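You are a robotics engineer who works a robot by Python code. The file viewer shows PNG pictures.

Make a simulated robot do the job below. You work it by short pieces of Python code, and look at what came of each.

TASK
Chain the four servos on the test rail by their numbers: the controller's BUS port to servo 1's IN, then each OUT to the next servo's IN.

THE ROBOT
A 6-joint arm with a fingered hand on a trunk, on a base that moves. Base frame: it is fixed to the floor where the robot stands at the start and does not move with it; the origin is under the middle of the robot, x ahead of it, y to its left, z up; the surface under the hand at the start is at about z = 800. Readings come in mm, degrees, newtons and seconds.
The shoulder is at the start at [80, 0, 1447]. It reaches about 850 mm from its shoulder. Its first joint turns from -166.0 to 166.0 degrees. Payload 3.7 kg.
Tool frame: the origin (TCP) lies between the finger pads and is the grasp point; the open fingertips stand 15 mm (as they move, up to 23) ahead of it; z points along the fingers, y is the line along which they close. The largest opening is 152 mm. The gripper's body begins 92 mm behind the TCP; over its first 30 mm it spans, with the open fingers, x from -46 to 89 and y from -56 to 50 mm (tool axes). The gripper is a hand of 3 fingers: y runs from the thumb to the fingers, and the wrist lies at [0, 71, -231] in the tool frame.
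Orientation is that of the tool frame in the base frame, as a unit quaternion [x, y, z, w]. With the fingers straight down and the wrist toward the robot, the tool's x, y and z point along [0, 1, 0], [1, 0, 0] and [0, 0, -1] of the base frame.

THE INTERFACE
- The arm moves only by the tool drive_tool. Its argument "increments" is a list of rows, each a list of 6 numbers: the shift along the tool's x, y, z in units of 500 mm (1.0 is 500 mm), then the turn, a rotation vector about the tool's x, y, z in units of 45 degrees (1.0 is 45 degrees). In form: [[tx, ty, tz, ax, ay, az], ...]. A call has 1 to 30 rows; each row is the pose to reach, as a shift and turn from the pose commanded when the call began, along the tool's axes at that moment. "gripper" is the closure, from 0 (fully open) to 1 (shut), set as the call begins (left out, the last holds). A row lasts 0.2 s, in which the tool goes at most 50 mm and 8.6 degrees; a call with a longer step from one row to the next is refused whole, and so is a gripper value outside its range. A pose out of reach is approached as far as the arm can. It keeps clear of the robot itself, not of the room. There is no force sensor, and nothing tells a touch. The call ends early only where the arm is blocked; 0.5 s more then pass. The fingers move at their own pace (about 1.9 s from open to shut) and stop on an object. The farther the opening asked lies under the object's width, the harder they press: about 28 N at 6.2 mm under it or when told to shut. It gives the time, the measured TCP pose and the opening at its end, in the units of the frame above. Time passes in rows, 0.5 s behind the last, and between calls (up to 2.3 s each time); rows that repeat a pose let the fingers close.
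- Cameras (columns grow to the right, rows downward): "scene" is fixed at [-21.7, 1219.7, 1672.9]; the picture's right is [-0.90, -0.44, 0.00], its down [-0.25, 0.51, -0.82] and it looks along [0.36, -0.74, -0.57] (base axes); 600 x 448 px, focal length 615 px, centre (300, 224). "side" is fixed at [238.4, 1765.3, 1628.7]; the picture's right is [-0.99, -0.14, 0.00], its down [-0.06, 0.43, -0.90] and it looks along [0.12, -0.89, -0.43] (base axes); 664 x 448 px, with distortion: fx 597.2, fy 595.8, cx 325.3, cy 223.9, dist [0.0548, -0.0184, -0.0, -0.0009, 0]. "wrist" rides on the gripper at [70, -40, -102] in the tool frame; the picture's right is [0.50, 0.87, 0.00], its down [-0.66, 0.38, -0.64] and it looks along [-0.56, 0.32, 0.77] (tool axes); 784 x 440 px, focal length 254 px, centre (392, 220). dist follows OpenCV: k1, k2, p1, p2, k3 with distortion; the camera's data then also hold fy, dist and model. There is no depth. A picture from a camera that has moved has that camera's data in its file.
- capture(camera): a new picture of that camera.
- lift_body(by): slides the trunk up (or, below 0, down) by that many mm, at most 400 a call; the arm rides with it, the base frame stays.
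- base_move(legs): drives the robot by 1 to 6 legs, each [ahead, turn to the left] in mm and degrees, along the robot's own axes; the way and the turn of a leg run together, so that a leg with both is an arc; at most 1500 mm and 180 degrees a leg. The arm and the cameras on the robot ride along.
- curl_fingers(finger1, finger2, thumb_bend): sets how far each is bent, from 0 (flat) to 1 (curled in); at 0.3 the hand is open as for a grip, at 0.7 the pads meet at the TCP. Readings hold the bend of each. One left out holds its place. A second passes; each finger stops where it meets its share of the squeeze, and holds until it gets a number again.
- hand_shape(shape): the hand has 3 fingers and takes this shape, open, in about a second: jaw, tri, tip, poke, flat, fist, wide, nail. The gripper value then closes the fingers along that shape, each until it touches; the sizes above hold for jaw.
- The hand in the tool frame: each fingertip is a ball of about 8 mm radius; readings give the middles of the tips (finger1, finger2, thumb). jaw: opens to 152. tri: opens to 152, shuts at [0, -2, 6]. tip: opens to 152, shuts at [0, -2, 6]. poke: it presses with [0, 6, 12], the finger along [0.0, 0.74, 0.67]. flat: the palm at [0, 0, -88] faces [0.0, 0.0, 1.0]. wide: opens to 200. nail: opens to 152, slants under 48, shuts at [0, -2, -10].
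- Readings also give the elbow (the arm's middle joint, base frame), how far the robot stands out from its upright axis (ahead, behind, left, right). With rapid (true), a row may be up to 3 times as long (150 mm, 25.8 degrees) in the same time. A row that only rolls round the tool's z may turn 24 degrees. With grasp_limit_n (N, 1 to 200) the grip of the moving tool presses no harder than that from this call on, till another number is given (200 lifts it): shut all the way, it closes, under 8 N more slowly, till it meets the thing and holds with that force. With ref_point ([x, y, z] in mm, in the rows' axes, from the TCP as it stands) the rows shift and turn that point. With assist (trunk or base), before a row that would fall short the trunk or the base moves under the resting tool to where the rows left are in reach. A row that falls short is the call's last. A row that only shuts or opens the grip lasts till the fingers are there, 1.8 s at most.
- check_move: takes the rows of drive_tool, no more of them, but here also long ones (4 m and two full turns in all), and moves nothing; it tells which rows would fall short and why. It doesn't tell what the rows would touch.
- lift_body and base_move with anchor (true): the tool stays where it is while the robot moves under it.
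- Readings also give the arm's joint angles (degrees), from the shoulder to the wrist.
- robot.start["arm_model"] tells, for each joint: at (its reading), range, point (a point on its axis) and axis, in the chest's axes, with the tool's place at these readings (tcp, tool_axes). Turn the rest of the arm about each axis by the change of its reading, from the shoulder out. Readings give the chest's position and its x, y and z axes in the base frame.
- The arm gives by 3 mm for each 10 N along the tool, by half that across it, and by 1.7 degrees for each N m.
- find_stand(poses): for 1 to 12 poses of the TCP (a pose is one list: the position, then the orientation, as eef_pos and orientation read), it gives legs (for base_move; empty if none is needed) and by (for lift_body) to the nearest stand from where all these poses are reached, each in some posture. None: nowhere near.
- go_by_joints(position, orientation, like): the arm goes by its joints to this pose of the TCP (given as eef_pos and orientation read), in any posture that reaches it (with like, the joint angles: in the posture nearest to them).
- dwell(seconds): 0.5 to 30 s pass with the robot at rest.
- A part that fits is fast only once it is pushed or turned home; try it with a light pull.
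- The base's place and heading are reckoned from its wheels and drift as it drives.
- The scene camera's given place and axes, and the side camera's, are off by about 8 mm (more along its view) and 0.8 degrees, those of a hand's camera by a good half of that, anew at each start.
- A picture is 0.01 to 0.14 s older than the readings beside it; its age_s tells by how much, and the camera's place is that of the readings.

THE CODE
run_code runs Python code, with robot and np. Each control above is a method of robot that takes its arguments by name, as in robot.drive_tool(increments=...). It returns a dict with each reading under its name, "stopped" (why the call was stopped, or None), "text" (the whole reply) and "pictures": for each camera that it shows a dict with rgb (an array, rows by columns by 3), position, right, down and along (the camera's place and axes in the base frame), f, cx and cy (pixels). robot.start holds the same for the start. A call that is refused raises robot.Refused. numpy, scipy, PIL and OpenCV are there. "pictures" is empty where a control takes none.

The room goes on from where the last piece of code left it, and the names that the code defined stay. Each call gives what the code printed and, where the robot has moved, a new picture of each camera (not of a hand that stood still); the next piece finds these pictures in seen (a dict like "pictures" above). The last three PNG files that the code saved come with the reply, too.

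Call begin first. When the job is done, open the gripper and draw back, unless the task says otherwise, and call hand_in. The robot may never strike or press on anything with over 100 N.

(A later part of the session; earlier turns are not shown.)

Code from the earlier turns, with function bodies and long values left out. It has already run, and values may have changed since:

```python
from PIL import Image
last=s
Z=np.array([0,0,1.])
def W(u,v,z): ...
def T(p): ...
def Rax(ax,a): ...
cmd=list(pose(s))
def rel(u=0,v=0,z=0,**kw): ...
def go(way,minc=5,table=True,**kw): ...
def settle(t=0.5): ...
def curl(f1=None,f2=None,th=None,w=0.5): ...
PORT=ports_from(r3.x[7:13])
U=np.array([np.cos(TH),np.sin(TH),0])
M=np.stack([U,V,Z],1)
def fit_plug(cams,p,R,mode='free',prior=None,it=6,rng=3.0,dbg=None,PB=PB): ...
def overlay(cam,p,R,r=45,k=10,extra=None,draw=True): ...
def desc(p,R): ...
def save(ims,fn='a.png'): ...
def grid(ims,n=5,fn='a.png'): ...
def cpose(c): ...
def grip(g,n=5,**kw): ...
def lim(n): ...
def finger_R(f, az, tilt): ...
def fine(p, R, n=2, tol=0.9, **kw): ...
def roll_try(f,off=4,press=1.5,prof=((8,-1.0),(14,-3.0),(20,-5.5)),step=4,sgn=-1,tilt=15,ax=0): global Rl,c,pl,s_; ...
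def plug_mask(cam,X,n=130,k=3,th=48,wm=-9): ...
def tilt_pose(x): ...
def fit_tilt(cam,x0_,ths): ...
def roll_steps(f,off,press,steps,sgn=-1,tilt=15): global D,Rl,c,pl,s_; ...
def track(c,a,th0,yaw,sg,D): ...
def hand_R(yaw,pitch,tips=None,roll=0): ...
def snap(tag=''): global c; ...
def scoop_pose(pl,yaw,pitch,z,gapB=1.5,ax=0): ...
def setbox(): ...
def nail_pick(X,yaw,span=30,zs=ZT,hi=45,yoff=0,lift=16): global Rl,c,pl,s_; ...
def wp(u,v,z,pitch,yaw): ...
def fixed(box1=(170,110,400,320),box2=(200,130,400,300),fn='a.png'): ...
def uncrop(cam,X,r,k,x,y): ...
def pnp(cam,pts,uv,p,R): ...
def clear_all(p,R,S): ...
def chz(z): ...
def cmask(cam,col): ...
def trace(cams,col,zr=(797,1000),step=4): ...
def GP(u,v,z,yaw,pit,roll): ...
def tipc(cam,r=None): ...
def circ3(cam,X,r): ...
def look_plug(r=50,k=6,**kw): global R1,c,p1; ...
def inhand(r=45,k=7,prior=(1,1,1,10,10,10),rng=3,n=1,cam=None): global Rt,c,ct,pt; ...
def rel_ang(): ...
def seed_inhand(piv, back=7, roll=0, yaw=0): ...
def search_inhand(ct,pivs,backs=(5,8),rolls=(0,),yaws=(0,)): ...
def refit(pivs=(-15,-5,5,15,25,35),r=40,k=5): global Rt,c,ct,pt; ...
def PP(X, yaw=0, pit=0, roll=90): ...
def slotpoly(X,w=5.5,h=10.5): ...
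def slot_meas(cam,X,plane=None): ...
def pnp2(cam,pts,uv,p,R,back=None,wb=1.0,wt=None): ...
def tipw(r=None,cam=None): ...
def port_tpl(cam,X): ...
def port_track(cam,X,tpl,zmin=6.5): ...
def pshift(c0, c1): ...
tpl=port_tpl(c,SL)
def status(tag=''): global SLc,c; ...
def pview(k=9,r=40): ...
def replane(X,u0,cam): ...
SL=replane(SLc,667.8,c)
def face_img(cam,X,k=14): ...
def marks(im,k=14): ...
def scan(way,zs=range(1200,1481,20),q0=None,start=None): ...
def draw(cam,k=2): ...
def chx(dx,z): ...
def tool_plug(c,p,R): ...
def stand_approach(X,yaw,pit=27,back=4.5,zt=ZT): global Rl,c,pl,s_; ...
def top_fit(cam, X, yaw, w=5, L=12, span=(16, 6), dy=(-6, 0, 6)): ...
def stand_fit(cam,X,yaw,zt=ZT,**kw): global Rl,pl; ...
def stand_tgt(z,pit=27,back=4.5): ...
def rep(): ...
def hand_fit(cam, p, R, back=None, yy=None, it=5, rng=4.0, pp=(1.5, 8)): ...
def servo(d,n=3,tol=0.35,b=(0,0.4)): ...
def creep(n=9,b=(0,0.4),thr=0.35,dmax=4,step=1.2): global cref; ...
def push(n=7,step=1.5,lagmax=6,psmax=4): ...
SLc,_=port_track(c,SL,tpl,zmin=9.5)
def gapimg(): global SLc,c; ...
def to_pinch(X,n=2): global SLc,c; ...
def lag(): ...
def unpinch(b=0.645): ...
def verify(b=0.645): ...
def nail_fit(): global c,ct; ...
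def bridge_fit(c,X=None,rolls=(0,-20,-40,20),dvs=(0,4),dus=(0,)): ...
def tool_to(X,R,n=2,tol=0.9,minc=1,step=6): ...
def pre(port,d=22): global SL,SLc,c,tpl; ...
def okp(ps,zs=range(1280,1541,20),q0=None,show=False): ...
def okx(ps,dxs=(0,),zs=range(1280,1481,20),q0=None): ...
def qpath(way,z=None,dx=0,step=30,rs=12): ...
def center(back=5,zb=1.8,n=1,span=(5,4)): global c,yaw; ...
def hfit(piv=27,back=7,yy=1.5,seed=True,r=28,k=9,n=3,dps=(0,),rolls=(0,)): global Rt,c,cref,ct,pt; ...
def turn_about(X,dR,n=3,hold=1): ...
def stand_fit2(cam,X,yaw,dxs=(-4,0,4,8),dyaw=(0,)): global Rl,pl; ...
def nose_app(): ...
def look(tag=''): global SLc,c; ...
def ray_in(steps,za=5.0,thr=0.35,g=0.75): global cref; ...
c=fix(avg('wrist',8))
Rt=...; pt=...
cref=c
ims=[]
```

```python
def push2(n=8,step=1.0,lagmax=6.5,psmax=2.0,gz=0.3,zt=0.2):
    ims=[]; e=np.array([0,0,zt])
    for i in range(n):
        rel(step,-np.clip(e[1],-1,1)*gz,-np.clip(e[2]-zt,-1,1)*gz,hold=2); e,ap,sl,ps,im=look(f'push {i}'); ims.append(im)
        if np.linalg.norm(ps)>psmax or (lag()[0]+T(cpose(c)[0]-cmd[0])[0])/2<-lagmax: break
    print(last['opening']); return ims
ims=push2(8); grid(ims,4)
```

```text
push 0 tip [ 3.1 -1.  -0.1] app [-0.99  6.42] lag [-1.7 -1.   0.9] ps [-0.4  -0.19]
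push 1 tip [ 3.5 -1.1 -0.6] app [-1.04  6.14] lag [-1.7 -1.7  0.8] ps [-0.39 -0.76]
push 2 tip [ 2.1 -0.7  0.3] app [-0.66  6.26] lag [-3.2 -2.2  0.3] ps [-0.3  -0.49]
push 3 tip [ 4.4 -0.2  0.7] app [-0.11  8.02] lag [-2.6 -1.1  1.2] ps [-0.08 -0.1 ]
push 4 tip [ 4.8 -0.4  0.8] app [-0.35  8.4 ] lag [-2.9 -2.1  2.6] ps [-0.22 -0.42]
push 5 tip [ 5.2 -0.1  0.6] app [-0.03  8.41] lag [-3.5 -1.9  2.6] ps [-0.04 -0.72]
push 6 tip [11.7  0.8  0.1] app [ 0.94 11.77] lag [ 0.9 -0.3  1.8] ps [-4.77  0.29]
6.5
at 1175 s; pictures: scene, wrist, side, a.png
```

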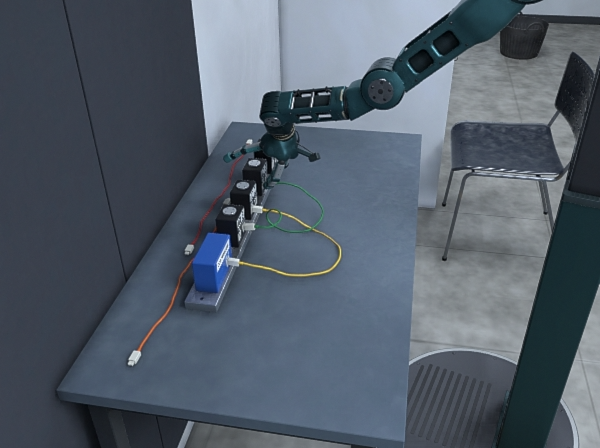

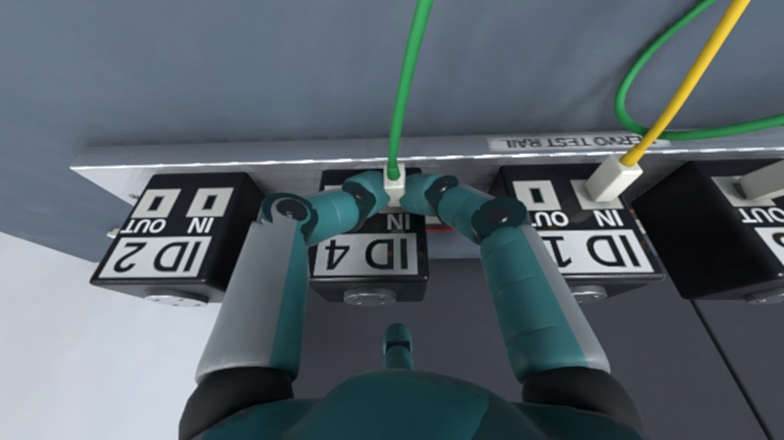

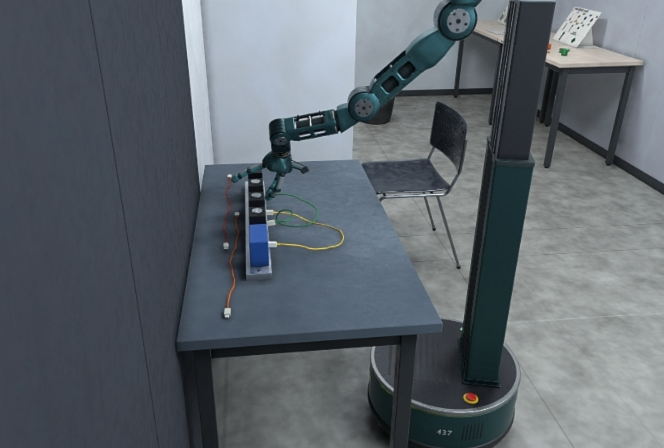

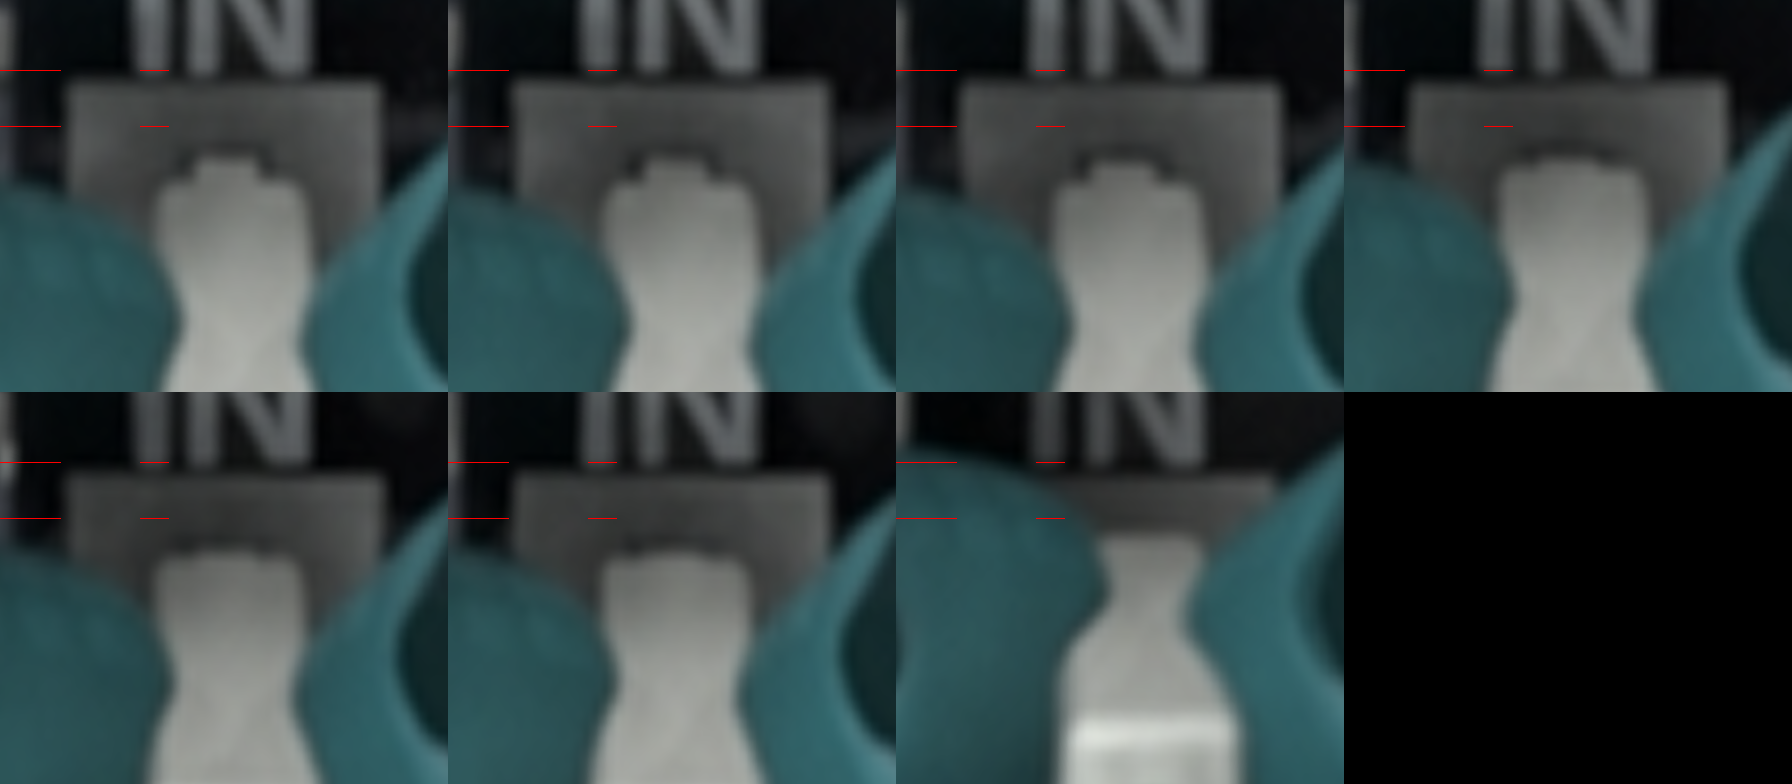

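```python
unpinch(); i0=gapimg(); ims=verify(); grid([i0]+ims,3)
```

```text
bend [0.66, 0.05, 0.66] tips [[13.1, 8.5, 5.9], [-98.5, 56.3, -11.3], [0.0, -16.7, 7.1]]
bend [0.64, 0.05, 0.65] tips [[16.7, 9.9, 6.9], [-98.5, 56.3, -11.3], [0.3, -20.3, 6.4]]
to_pinch [-3.4  1.6 -6.9] 0.26
to_pinch [ 0.2 -1.4  2.2] 0.21
bend [0.66, 0.05, 0.65] tips [[14.2, 8.0, 5.6], [-98.5, 56.3, -11.3], [0.1, -15.2, 5.0]]
bend [0.66, 0.05, 0.68] tips [[11.8, 6.9, 7.2], [-98.5, 56.3, -11.3], [-0.2, -12.2, 6.7]]
pull lag [ 3.9 -1.2  0.7] 8.4
bend [0.67, 0.05, 0.67] tips [[11.1, 6.1, 7.4], [-98.5, 56.3, -11.3], [0.2, -13.5, 5.8]]
push lag [-1.6 -2.4 -1.3]
bend [0.66, 0.05, 0.66] tips [[14.3, 7.8, 6.7], [-98.5, 56.3, -11.3], [0.0, -15.9, 6.2]]
bend [0.64, 0.05, 0.64] tips [[17.0, 9.9, 6.6], [-98.5, 56.3, -11.3], [0.0, -19.9, 6.5]]
at 1191 s; pictures: scene, wrist, side, a.png
```

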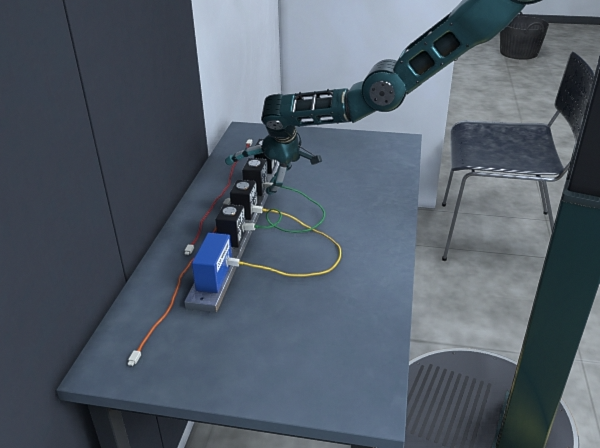

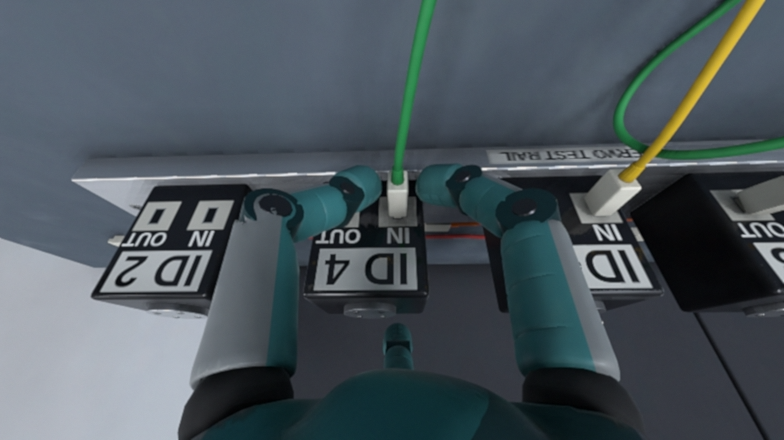

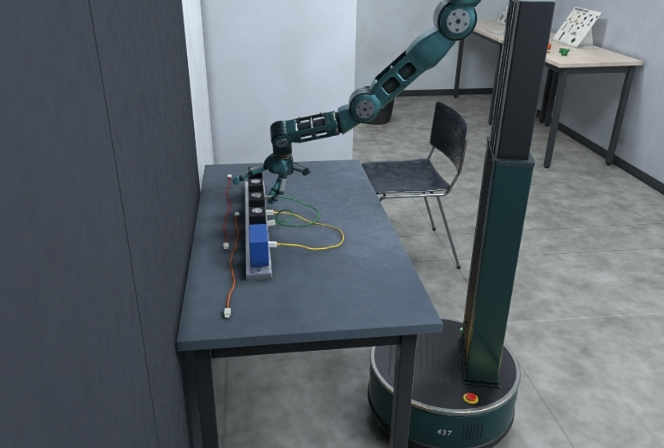

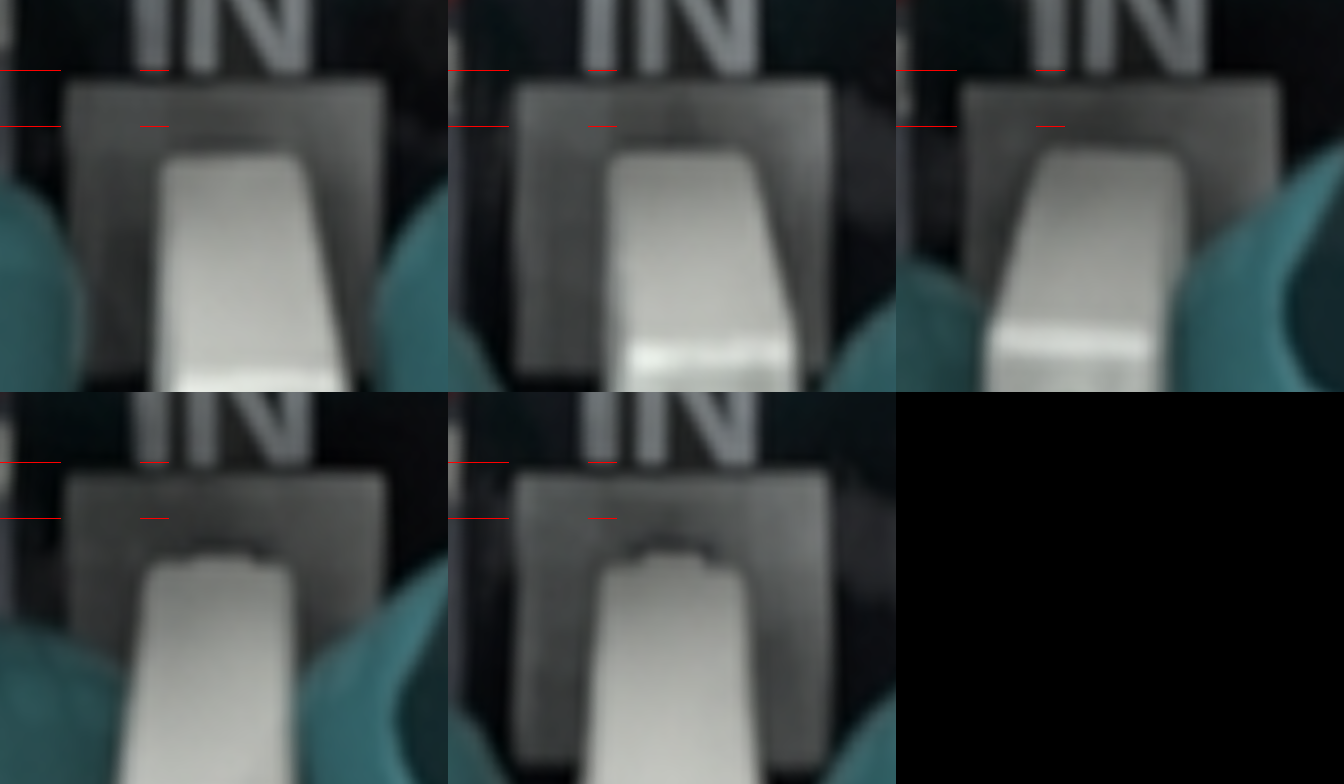

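```python
def regrip(d=-21,dz=-1.5,F=20):
    global pt,Rt,cref,c
    to_pinch(W(d,0,dz)); ims=[gapimg()]
    curl(0.664,None,0.664,w=0); lim(8); curl(0.70,None,0.684,w=0); ims.append(gapimg())
    rel(1.5,hold=1); lim(F); curl(0.78,None,0.686); ims.append(gapimg()); print(last['opening'],lag())
    pt,Rt=tool_plug(c,SLc-16*U,M@Rax([1,0,0],90)); cref=c; return ims
ims=regrip(); save(ims); Image.fromarray(pview(r=34,k=10)).save('b.png')
```

```text
to_pinch [-3.2  0.4 -1.5] 0.21
to_pinch [-0.6 -0.2  0.3] 0.19
bend [0.66, 0.05, 0.66] tips [[13.2, 8.4, 7.0], [-98.5, 56.3, -11.3], [0.4, -15.4, 7.0]]
bend [0.67, 0.05, 0.68] tips [[10.2, 7.0, 8.3], [-98.5, 56.3, -11.3], [0.3, -13.0, 6.6]]
bend [0.68, 0.05, 0.67] tips [[9.4, 5.4, 7.2], [-98.5, 56.3, -11.3], [-0.6, -12.9, 5.8]]
6.5 [-0.8  0.   0.7]
at 1198 s; pictures: scene, wrist, side, a.png, b.png
```

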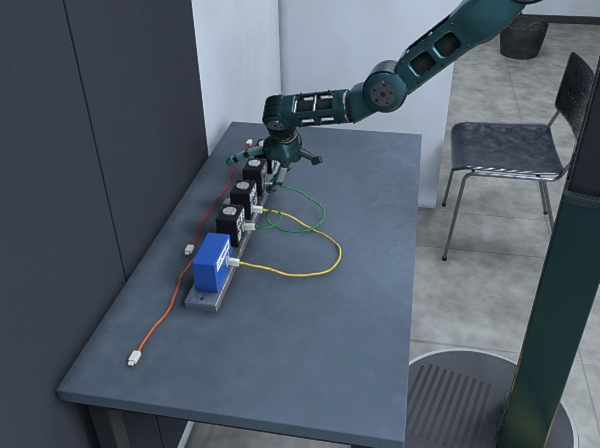

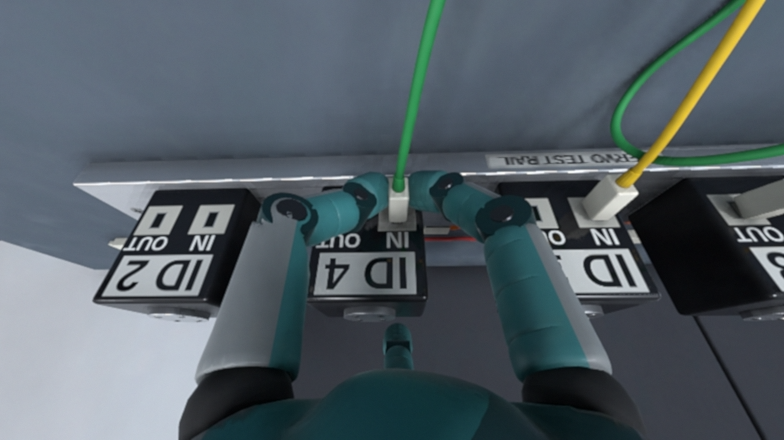

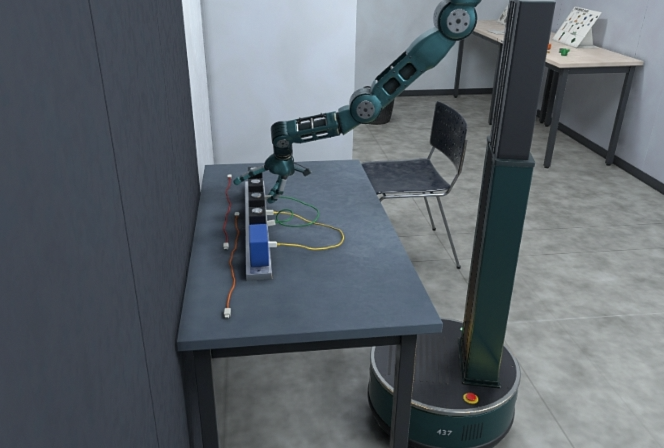

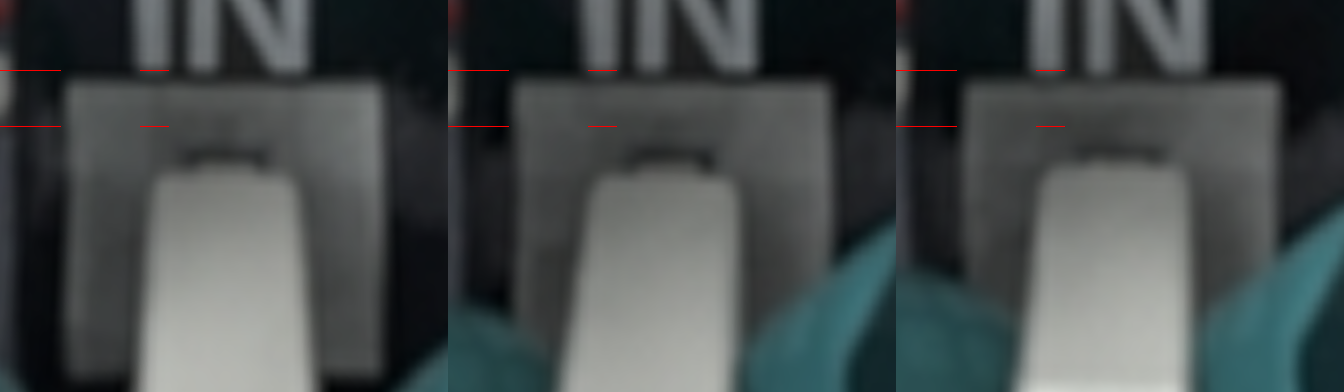

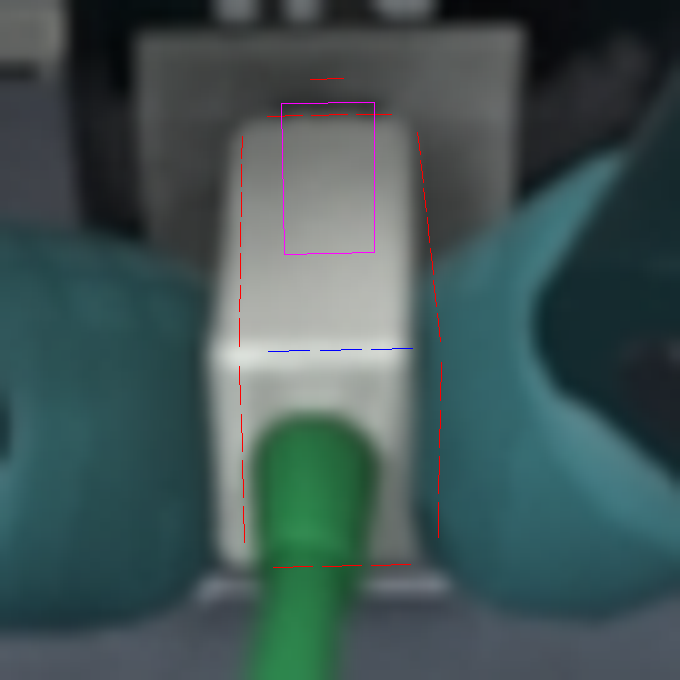

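```python
rel(0,-0.8,0,hold=1); ims=push2(9,step=1.3,lagmax=6.5,psmax=3,gz=0); grid(ims,5)
```

```text
push 0 tip [ 4.2 -0.4  0.7] app [-0.36  7.67] lag [-2.3  0.5  0.7] ps [0.28 0.29]
push 1 tip [ 3.8 -0.5  0.1] app [-0.44  6.92] lag [-3.8 -0.6 -0.4] ps [ 0.27 -0.73]
push 2 tip [ 5.3 -0.5 -1.4] app [-0.36  6.17] lag [-3.7 -0.8 -1.3] ps [ 0.14 -2.85]
push 3 tip [10.3 -0.1  0.3] app [ 0.12 10.59] lag [ 0.1 -0.3 -0.2] ps [-0.7  -3.56]
0.9
at 1202 s; pictures: scene, wrist, side
```

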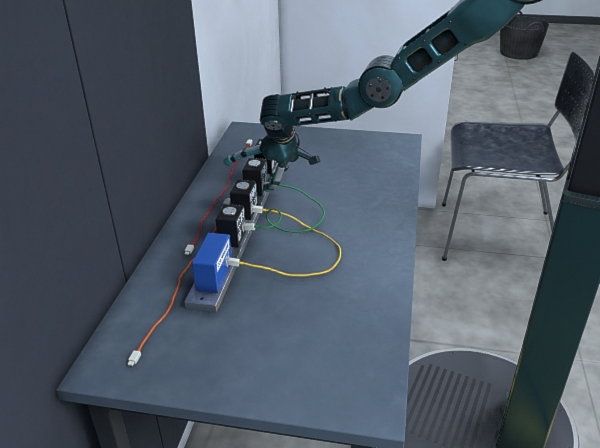

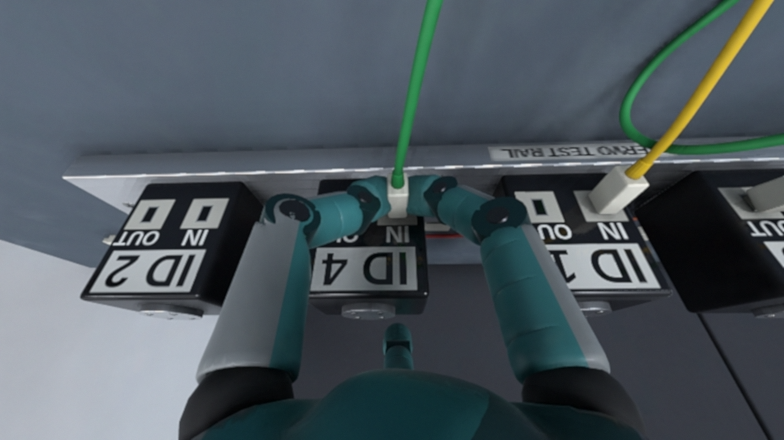

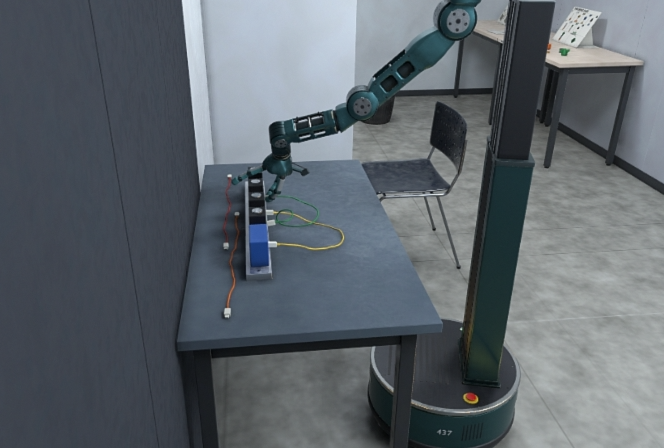

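```python
grid(ims,4); Image.fromarray(pview(r=40,k=10)).save('b.png'); print(last['fingertips'],last['bend'])
```

```text
[[7.4, 4.2, 6.1], [-98.5, 56.3, -11.3], [-0.8, -10.1, 4.8]] [0.7, 0.05, 0.68]
at 1202 s; pictures: a.png, b.png
```

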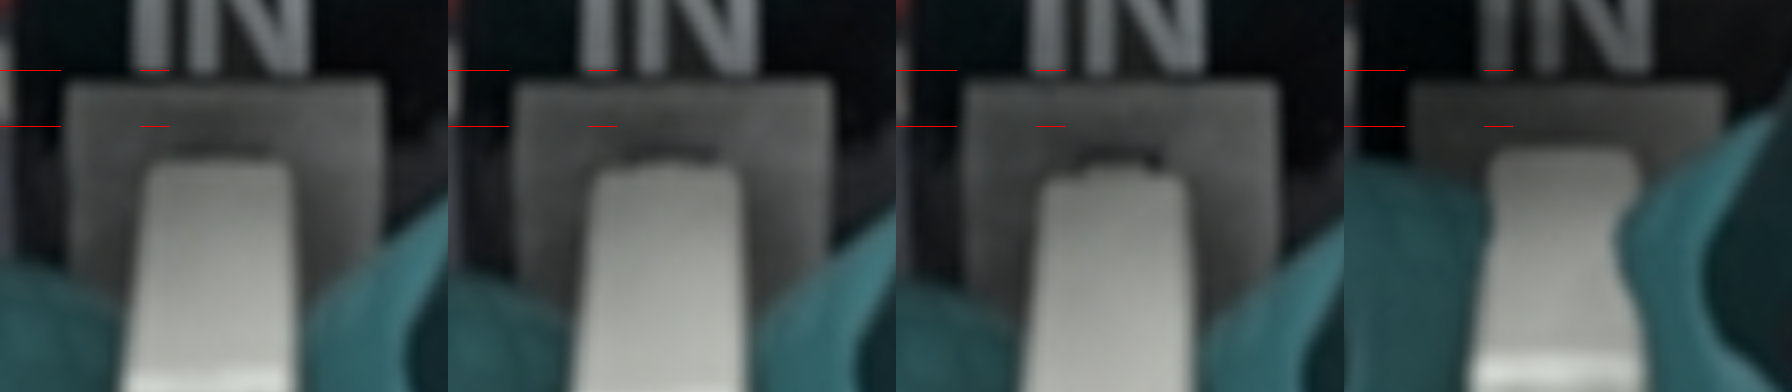

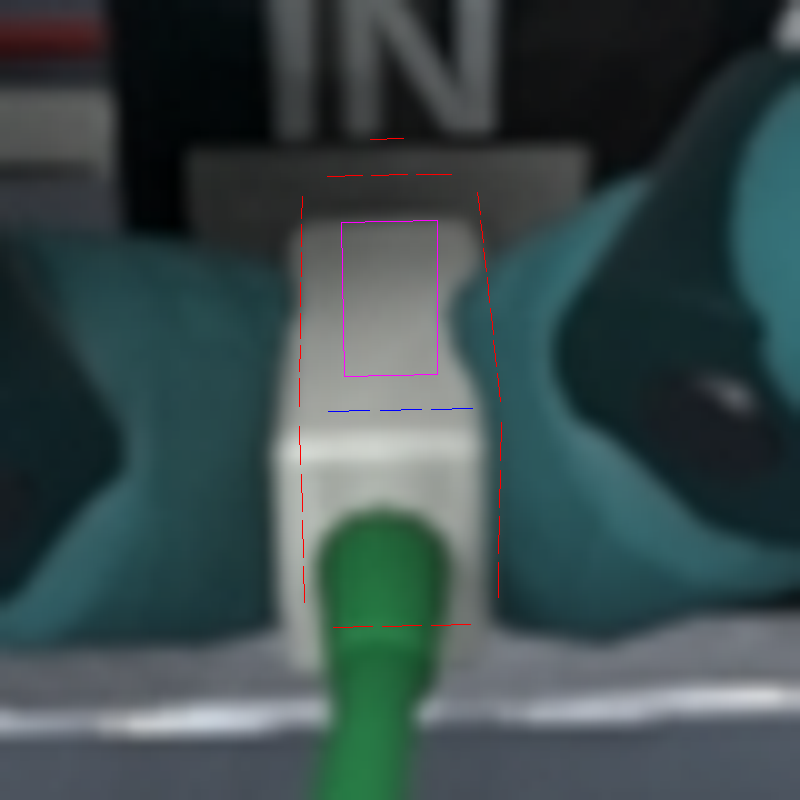

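```python
unpinch(); i0=gapimg(); to_pinch(W(-19,0,-1.0)); i1=gapimg(); save([i0,i1])
def slotfit(c,depths=(8,6,4)):
    res=[]
    for d in depths:
        for pit in (0,5):
            R=M@Rax([0,1,0],-pit)@Rax([1,0,0],90); p=SLc+U*d-R[:,0]*20
            a,B,inf=fit_plug(c,p,R,prior=(3,1,2,4,6,6),rng=2.5); res.append((inf['n']-40*inf['rms'],a,B,inf))
    _,a,B,inf=max(res,key=lambda x:x[0]); print('tip-slot',T(a+B[:,0]*20-SLc).round(1),desc(a,B)[1].round(1),inf['n'],inf['rms']); return a,B
Image.fromarray(np.hstack([overlay(c,SLc-12*U,M@Rax([1,0,0],90),r=34,k=10),overlay(c,SLc-12*U,M@Rax([1,0,0],90),r=34,k=10,draw=False)])).save('b.png')
```

```text
bend [0.67, 0.05, 0.66] tips [[11.7, 7.3, 5.1], [-98.5, 56.3, -11.3], [0.2, -15.1, 6.1]]
bend [0.64, 0.05, 0.64] tips [[16.9, 10.5, 6.3], [-98.5, 56.3, -11.3], [-0.6, -18.8, 6.0]]
to_pinch [-4.9  0.4 -0.3] 0.23
to_pinch [ 0.5  0.4 -0.4] 0.2
at 1206 s; pictures: scene, wrist, side, a.png, b.png
```

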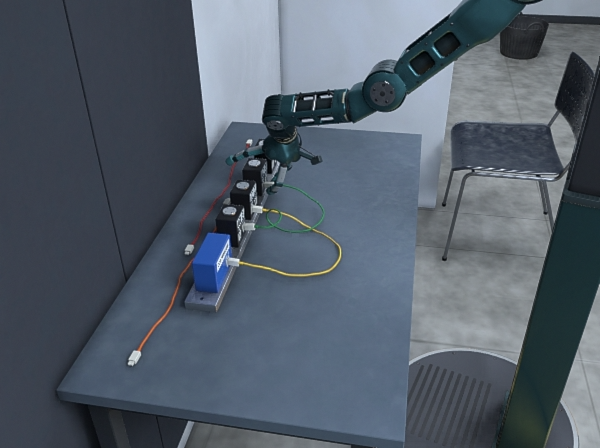

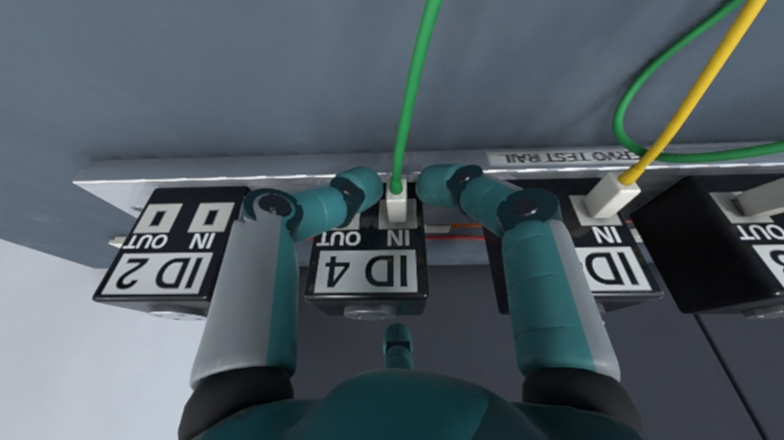

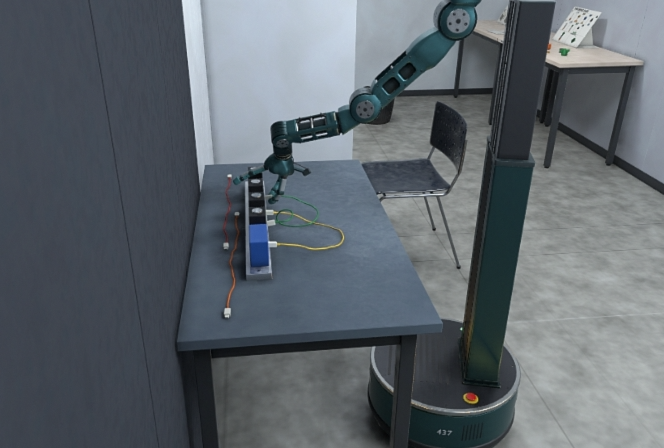

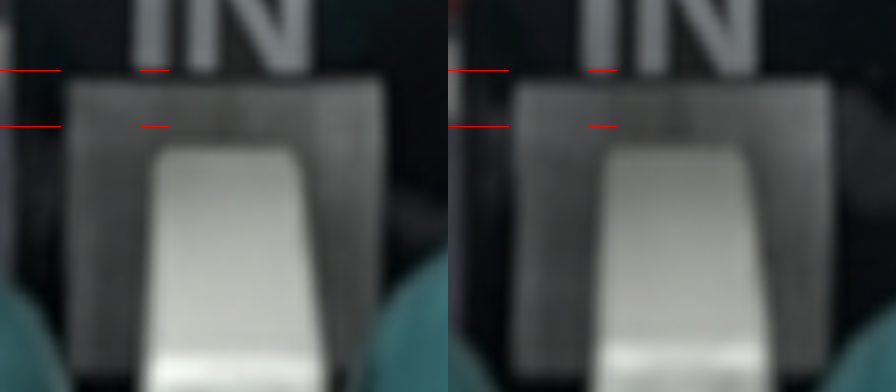

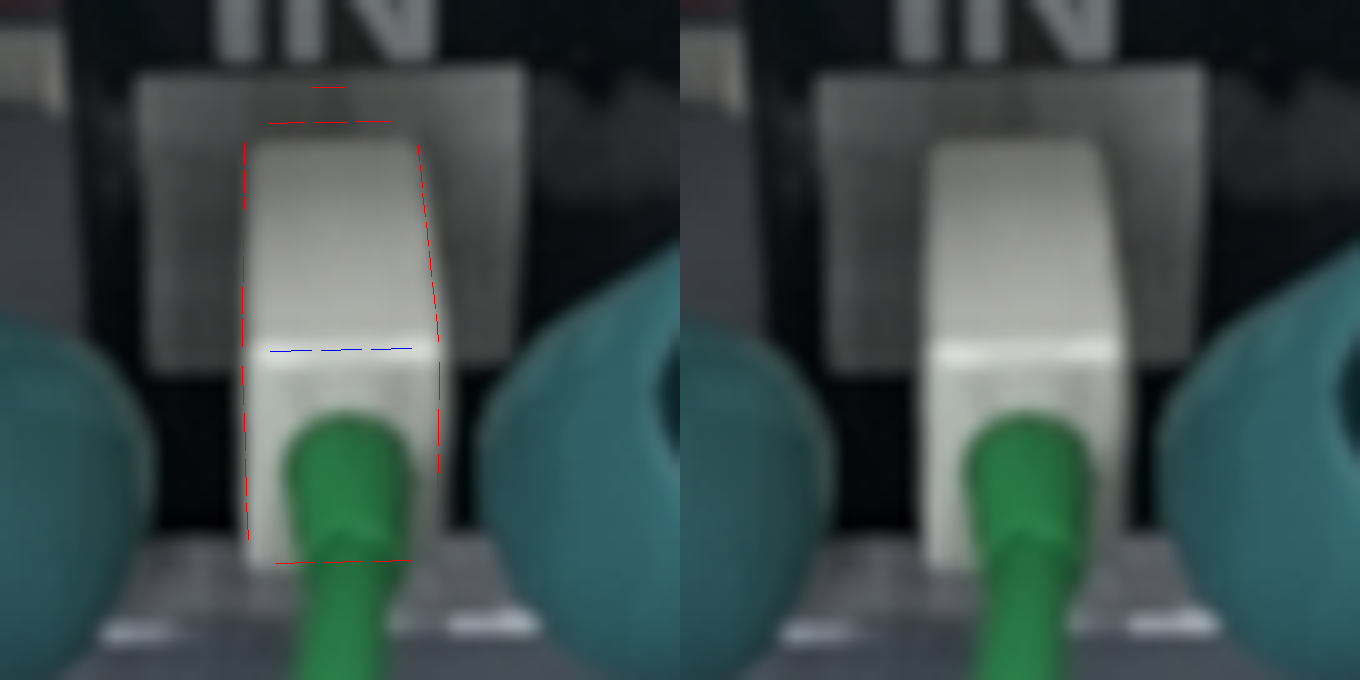

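```python
ims=[]
to_pinch(W(-19,0,-1.0),n=1); curl(0.664,None,0.664,w=0); lim(8); curl(0.70,None,0.684,w=0); rel(2.5,hold=1); lim(20); curl(0.78,None,0.686); ims.append(gapimg()); print(last['opening'],lag())
pt,Rt=tool_plug(c,SLc-13.5*U,M@Rax([1,0,0],90)); cref=c
ims+=push2(5,step=1.2,lagmax=5.5,psmax=2.5,gz=0); grid(ims,3)
```

```text
to_pinch [ 0.5  0.4 -0.4] 0.2
bend [0.66, 0.05, 0.65] tips [[13.5, 7.2, 5.0], [-98.5, 56.3, -11.3], [0.3, -16.7, 5.6]]
bend [0.66, 0.05, 0.68] tips [[11.4, 7.4, 8.1], [-98.5, 56.3, -11.3], [0.5, -12.6, 5.9]]
bend [0.68, 0.05, 0.69] tips [[10.1, 6.0, 6.9], [-98.5, 56.3, -11.3], [0.2, -13.7, 6.9]]
6.1 [-2.2 -0.4  0.3]
push 0 tip [ 8.2 -0.2 -1.5] app [-0.11  7.76] lag [-2.4 -0.5  0.6] ps [ 0.01 -1.1 ]
push 1 tip [ 7.8 -0.3 -1.3] app [-0.2  7.7] lag [-3.8 -0.6  0.4] ps [ 0.01 -1.58]
push 2 tip [ 7.8 -0.4 -1.5] app [-0.27  7.52] lag [-4.9 -0.7  0.1] ps [ 0.  -1.8]
push 3 tip [ 8.9 -0.9 -1. ] app [-0.76  8.58] lag [-5.  -1.6 -0.3] ps [ 0.45 -2.06]
push 4 tip [ 9.5 -0.9 -1. ] app [-0.72  9.05] lag [-5.  -1.8  0.5] ps [ 0.48 -2.12]
6.3
at 1216 s; pictures: scene, wrist, side, a.png
```

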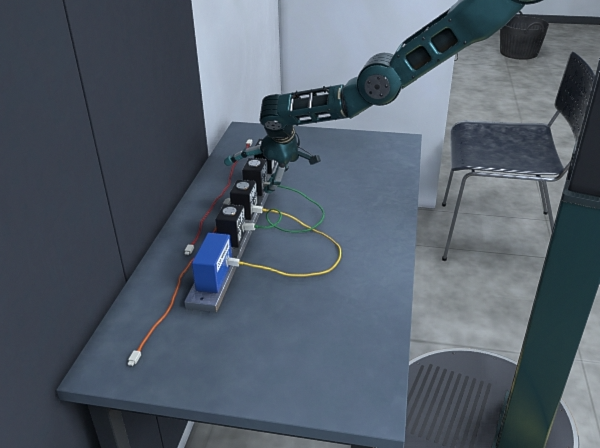

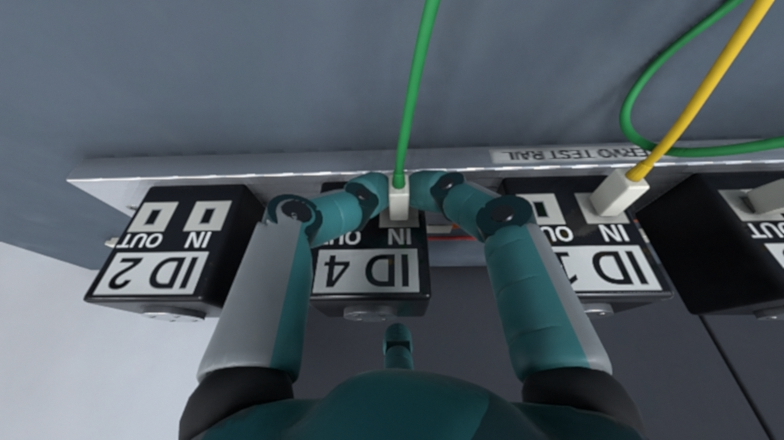

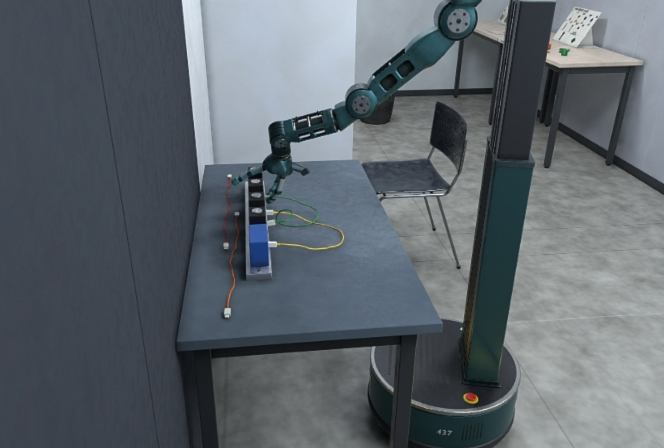

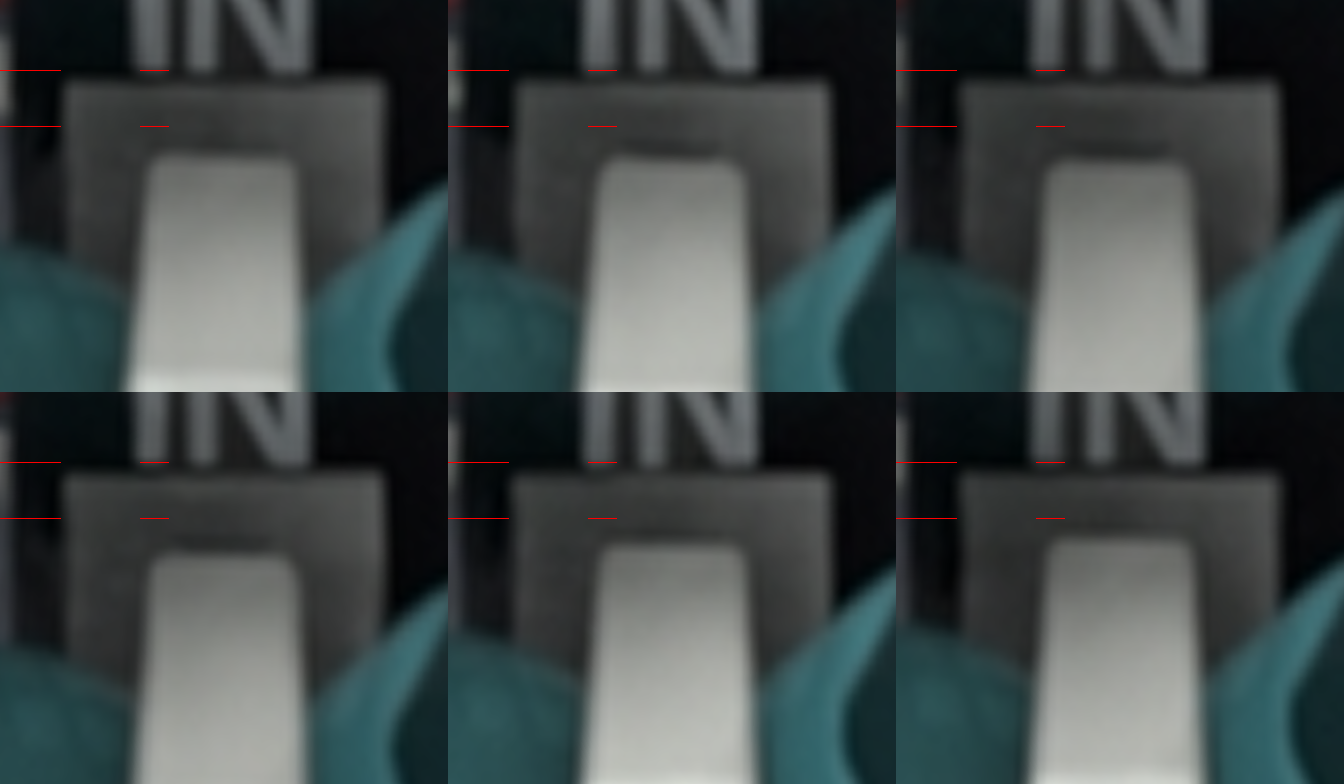

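```python
cref=c; ims=[]
for d in ((0,0.4,1.0),(0.6,0,1.0),(1.0,0,0.3)):
    rel(*d,hold=2); e,ap,sl,ps,im=look(str(d)); ims.append(im)
    if np.linalg.norm(ps)>3: break
save(ims); print(last['opening'])
```

```text
(0, 0.4, 1.0) tip [10.8 -0.3 -0.8] app [-0.12  9.87] lag [-4.5 -1.5 -0.4] ps [0.13 0.6 ]
(0.6, 0, 1.0) tip [11.9 -0.1  0.1] app [ 0.14 11.45] lag [-4.7 -0.7  0.6] ps [0.37 1.42]
(1.0, 0, 0.3) tip [12.2 -0.2 -0.1] app [ 0.04 11.5 ] lag [-5.3 -0.9  0.1] ps [0.3  0.78]
6.4
at 1218 s; pictures: scene, wrist, side, a.png
```

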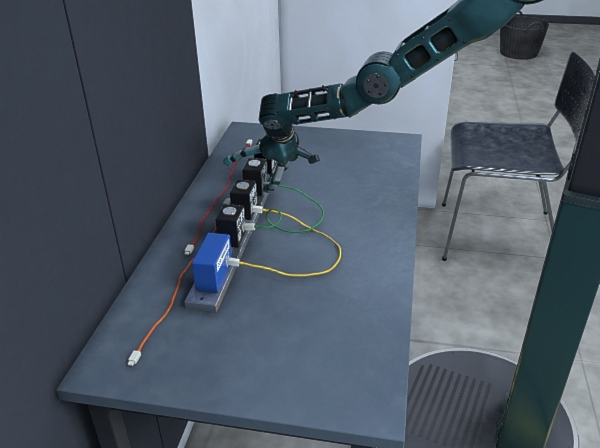

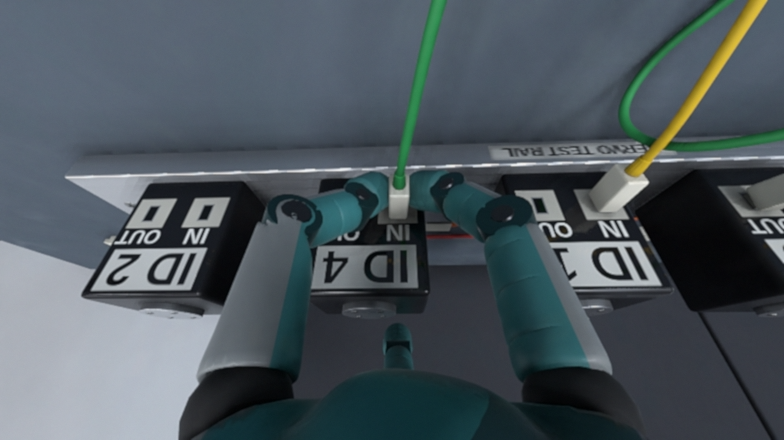

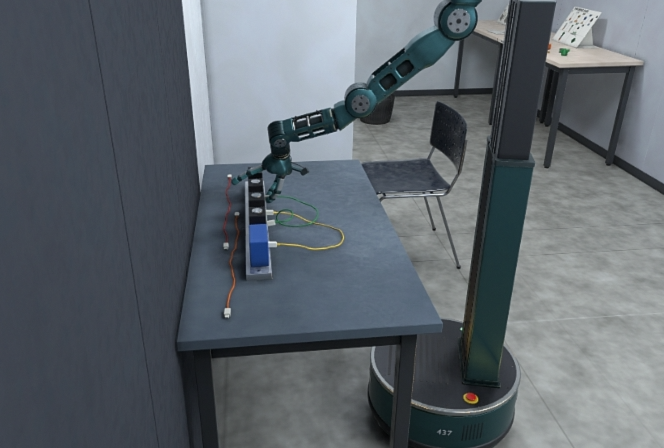

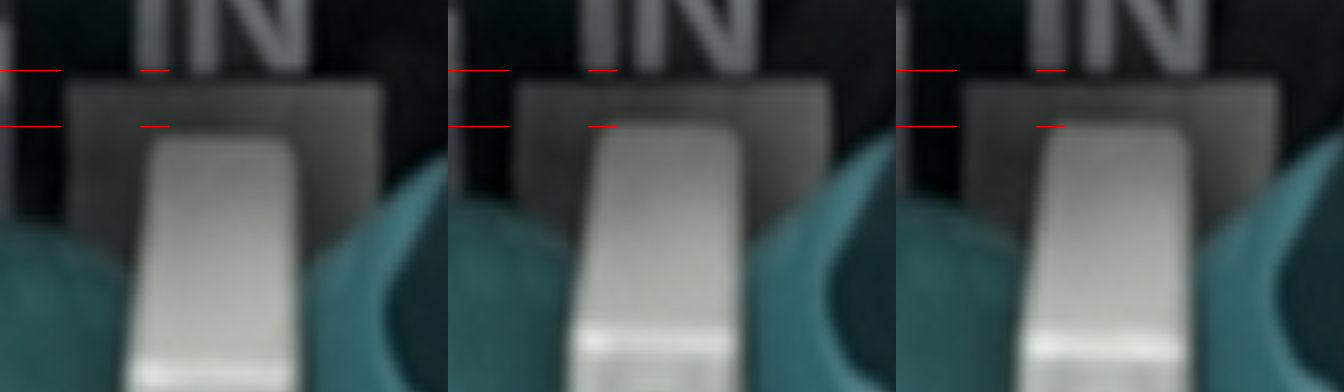

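```python
rel(-4,hold=2); unpinch(); i0=gapimg(); to_pinch(W(-18,0,-0.5),n=1); i1=gapimg()
curl(0.664,None,0.664,w=0); l0=lag(); lim(6); curl(0.70,None,0.684,w=0); rel(-2.5,hold=3); print('pull',lag()-l0,last['opening']); i2=gapimg(); rel(2.5,hold=2); unpinch(); i3=gapimg(); save([i0,i1,i2,i3])
```

```text
bend [0.66, 0.05, 0.66] tips [[13.3, 8.2, 7.6], [-98.5, 56.3, -11.3], [-0.6, -17.3, 6.9]]
bend [0.64, 0.05, 0.64] tips [[17.1, 9.4, 6.1], [-98.5, 56.3, -11.3], [-0.4, -19.6, 6.2]]
to_pinch [-5.6 -0.9 -2.7] 0.24
bend [0.66, 0.05, 0.66] tips [[14.0, 8.0, 5.8], [-98.5, 56.3, -11.3], [0.1, -15.5, 6.3]]
bend [0.66, 0.05, 0.68] tips [[12.4, 7.3, 8.2], [-98.5, 56.3, -11.3], [-0.6, -12.3, 5.9]]
pull [ 0.2 -1.2 -0.9] 8.1
bend [0.64, 0.05, 0.66] tips [[15.9, 8.5, 8.0], [-98.5, 56.3, -11.3], [-0.5, -16.2, 6.3]]
bend [0.64, 0.05, 0.64] tips [[16.9, 10.2, 6.5], [-98.5, 56.3, -11.3], [0.1, -19.4, 6.1]]
at 1231 s; pictures: scene, wrist, side, a.png
```

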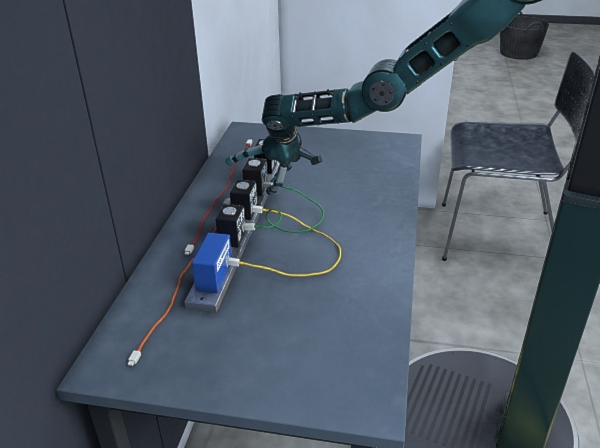

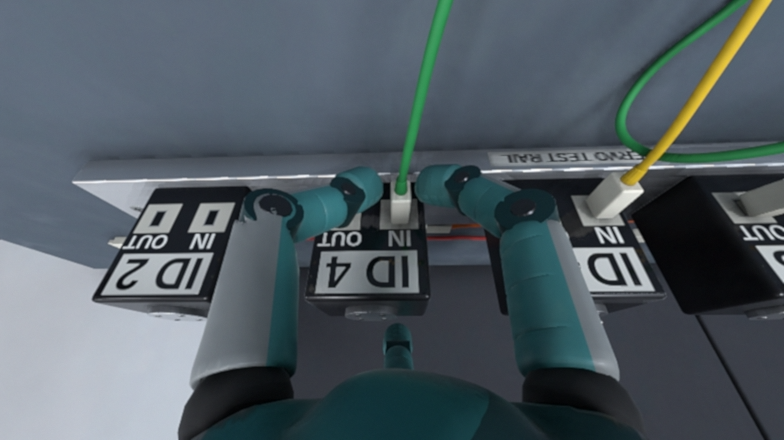

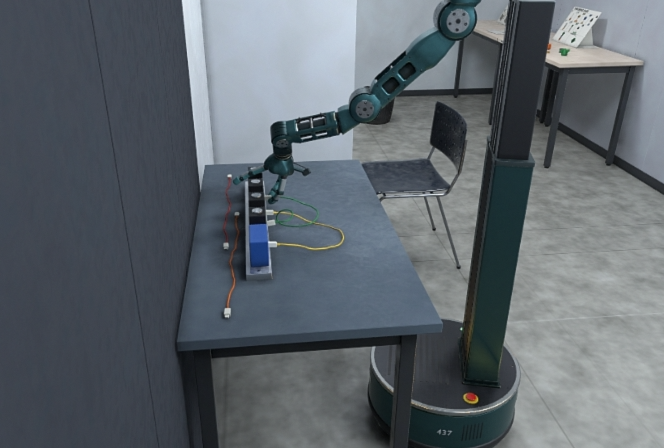

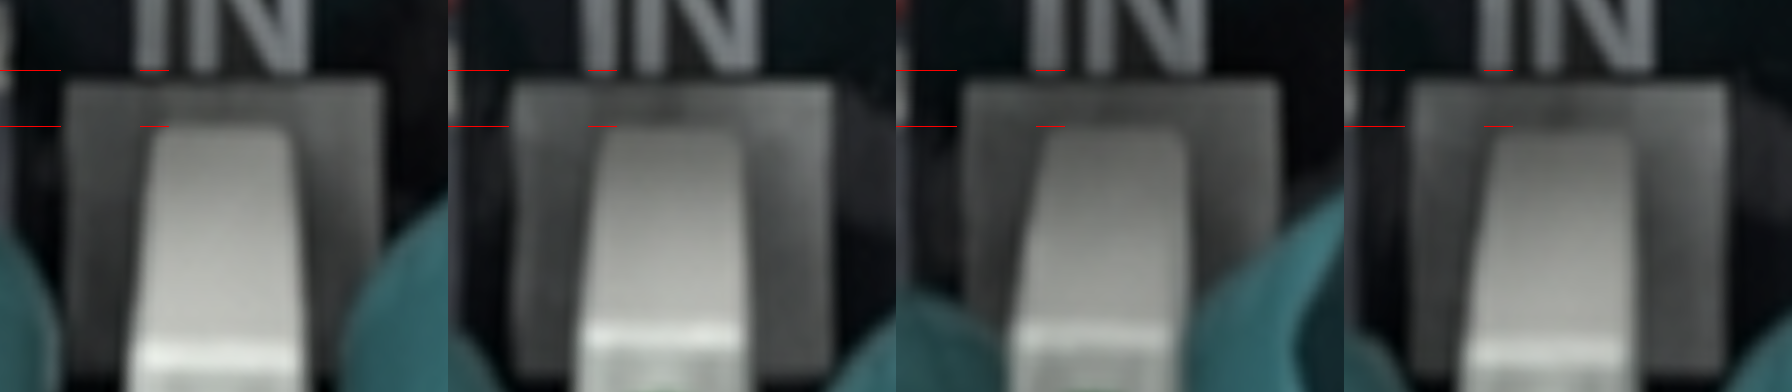

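```python
SL4,tpl4=SL.copy(),tpl
go([(cmd[0]+W(-4,0,24),cmd[1])],minc=3,step=8)
way=[GP(640,-168,880,0,23,0),GP(640,-53,880,0,23,0),GP(648,-53,866,0,23,0)]; scan(way,[last['chest position'][2]]); go(way); settle()
SL=SL4+W(0,115,0); i0=gapimg(); print(T(SLc)); save([i0]); Image.fromarray(np.hstack([overlay(c,SLc-12*U,M@Rax([1,0,0],90),r=34,k=10),overlay(c,SLc-12*U,M@Rax([1,0,0],90),r=34,k=10,draw=False)])).save('b.png')
```

```text
[(1419.3, 'ok21')]
[667.81 -53.09 846.23]
at 1235 s; pictures: scene, wrist, side, a.png, b.png
```

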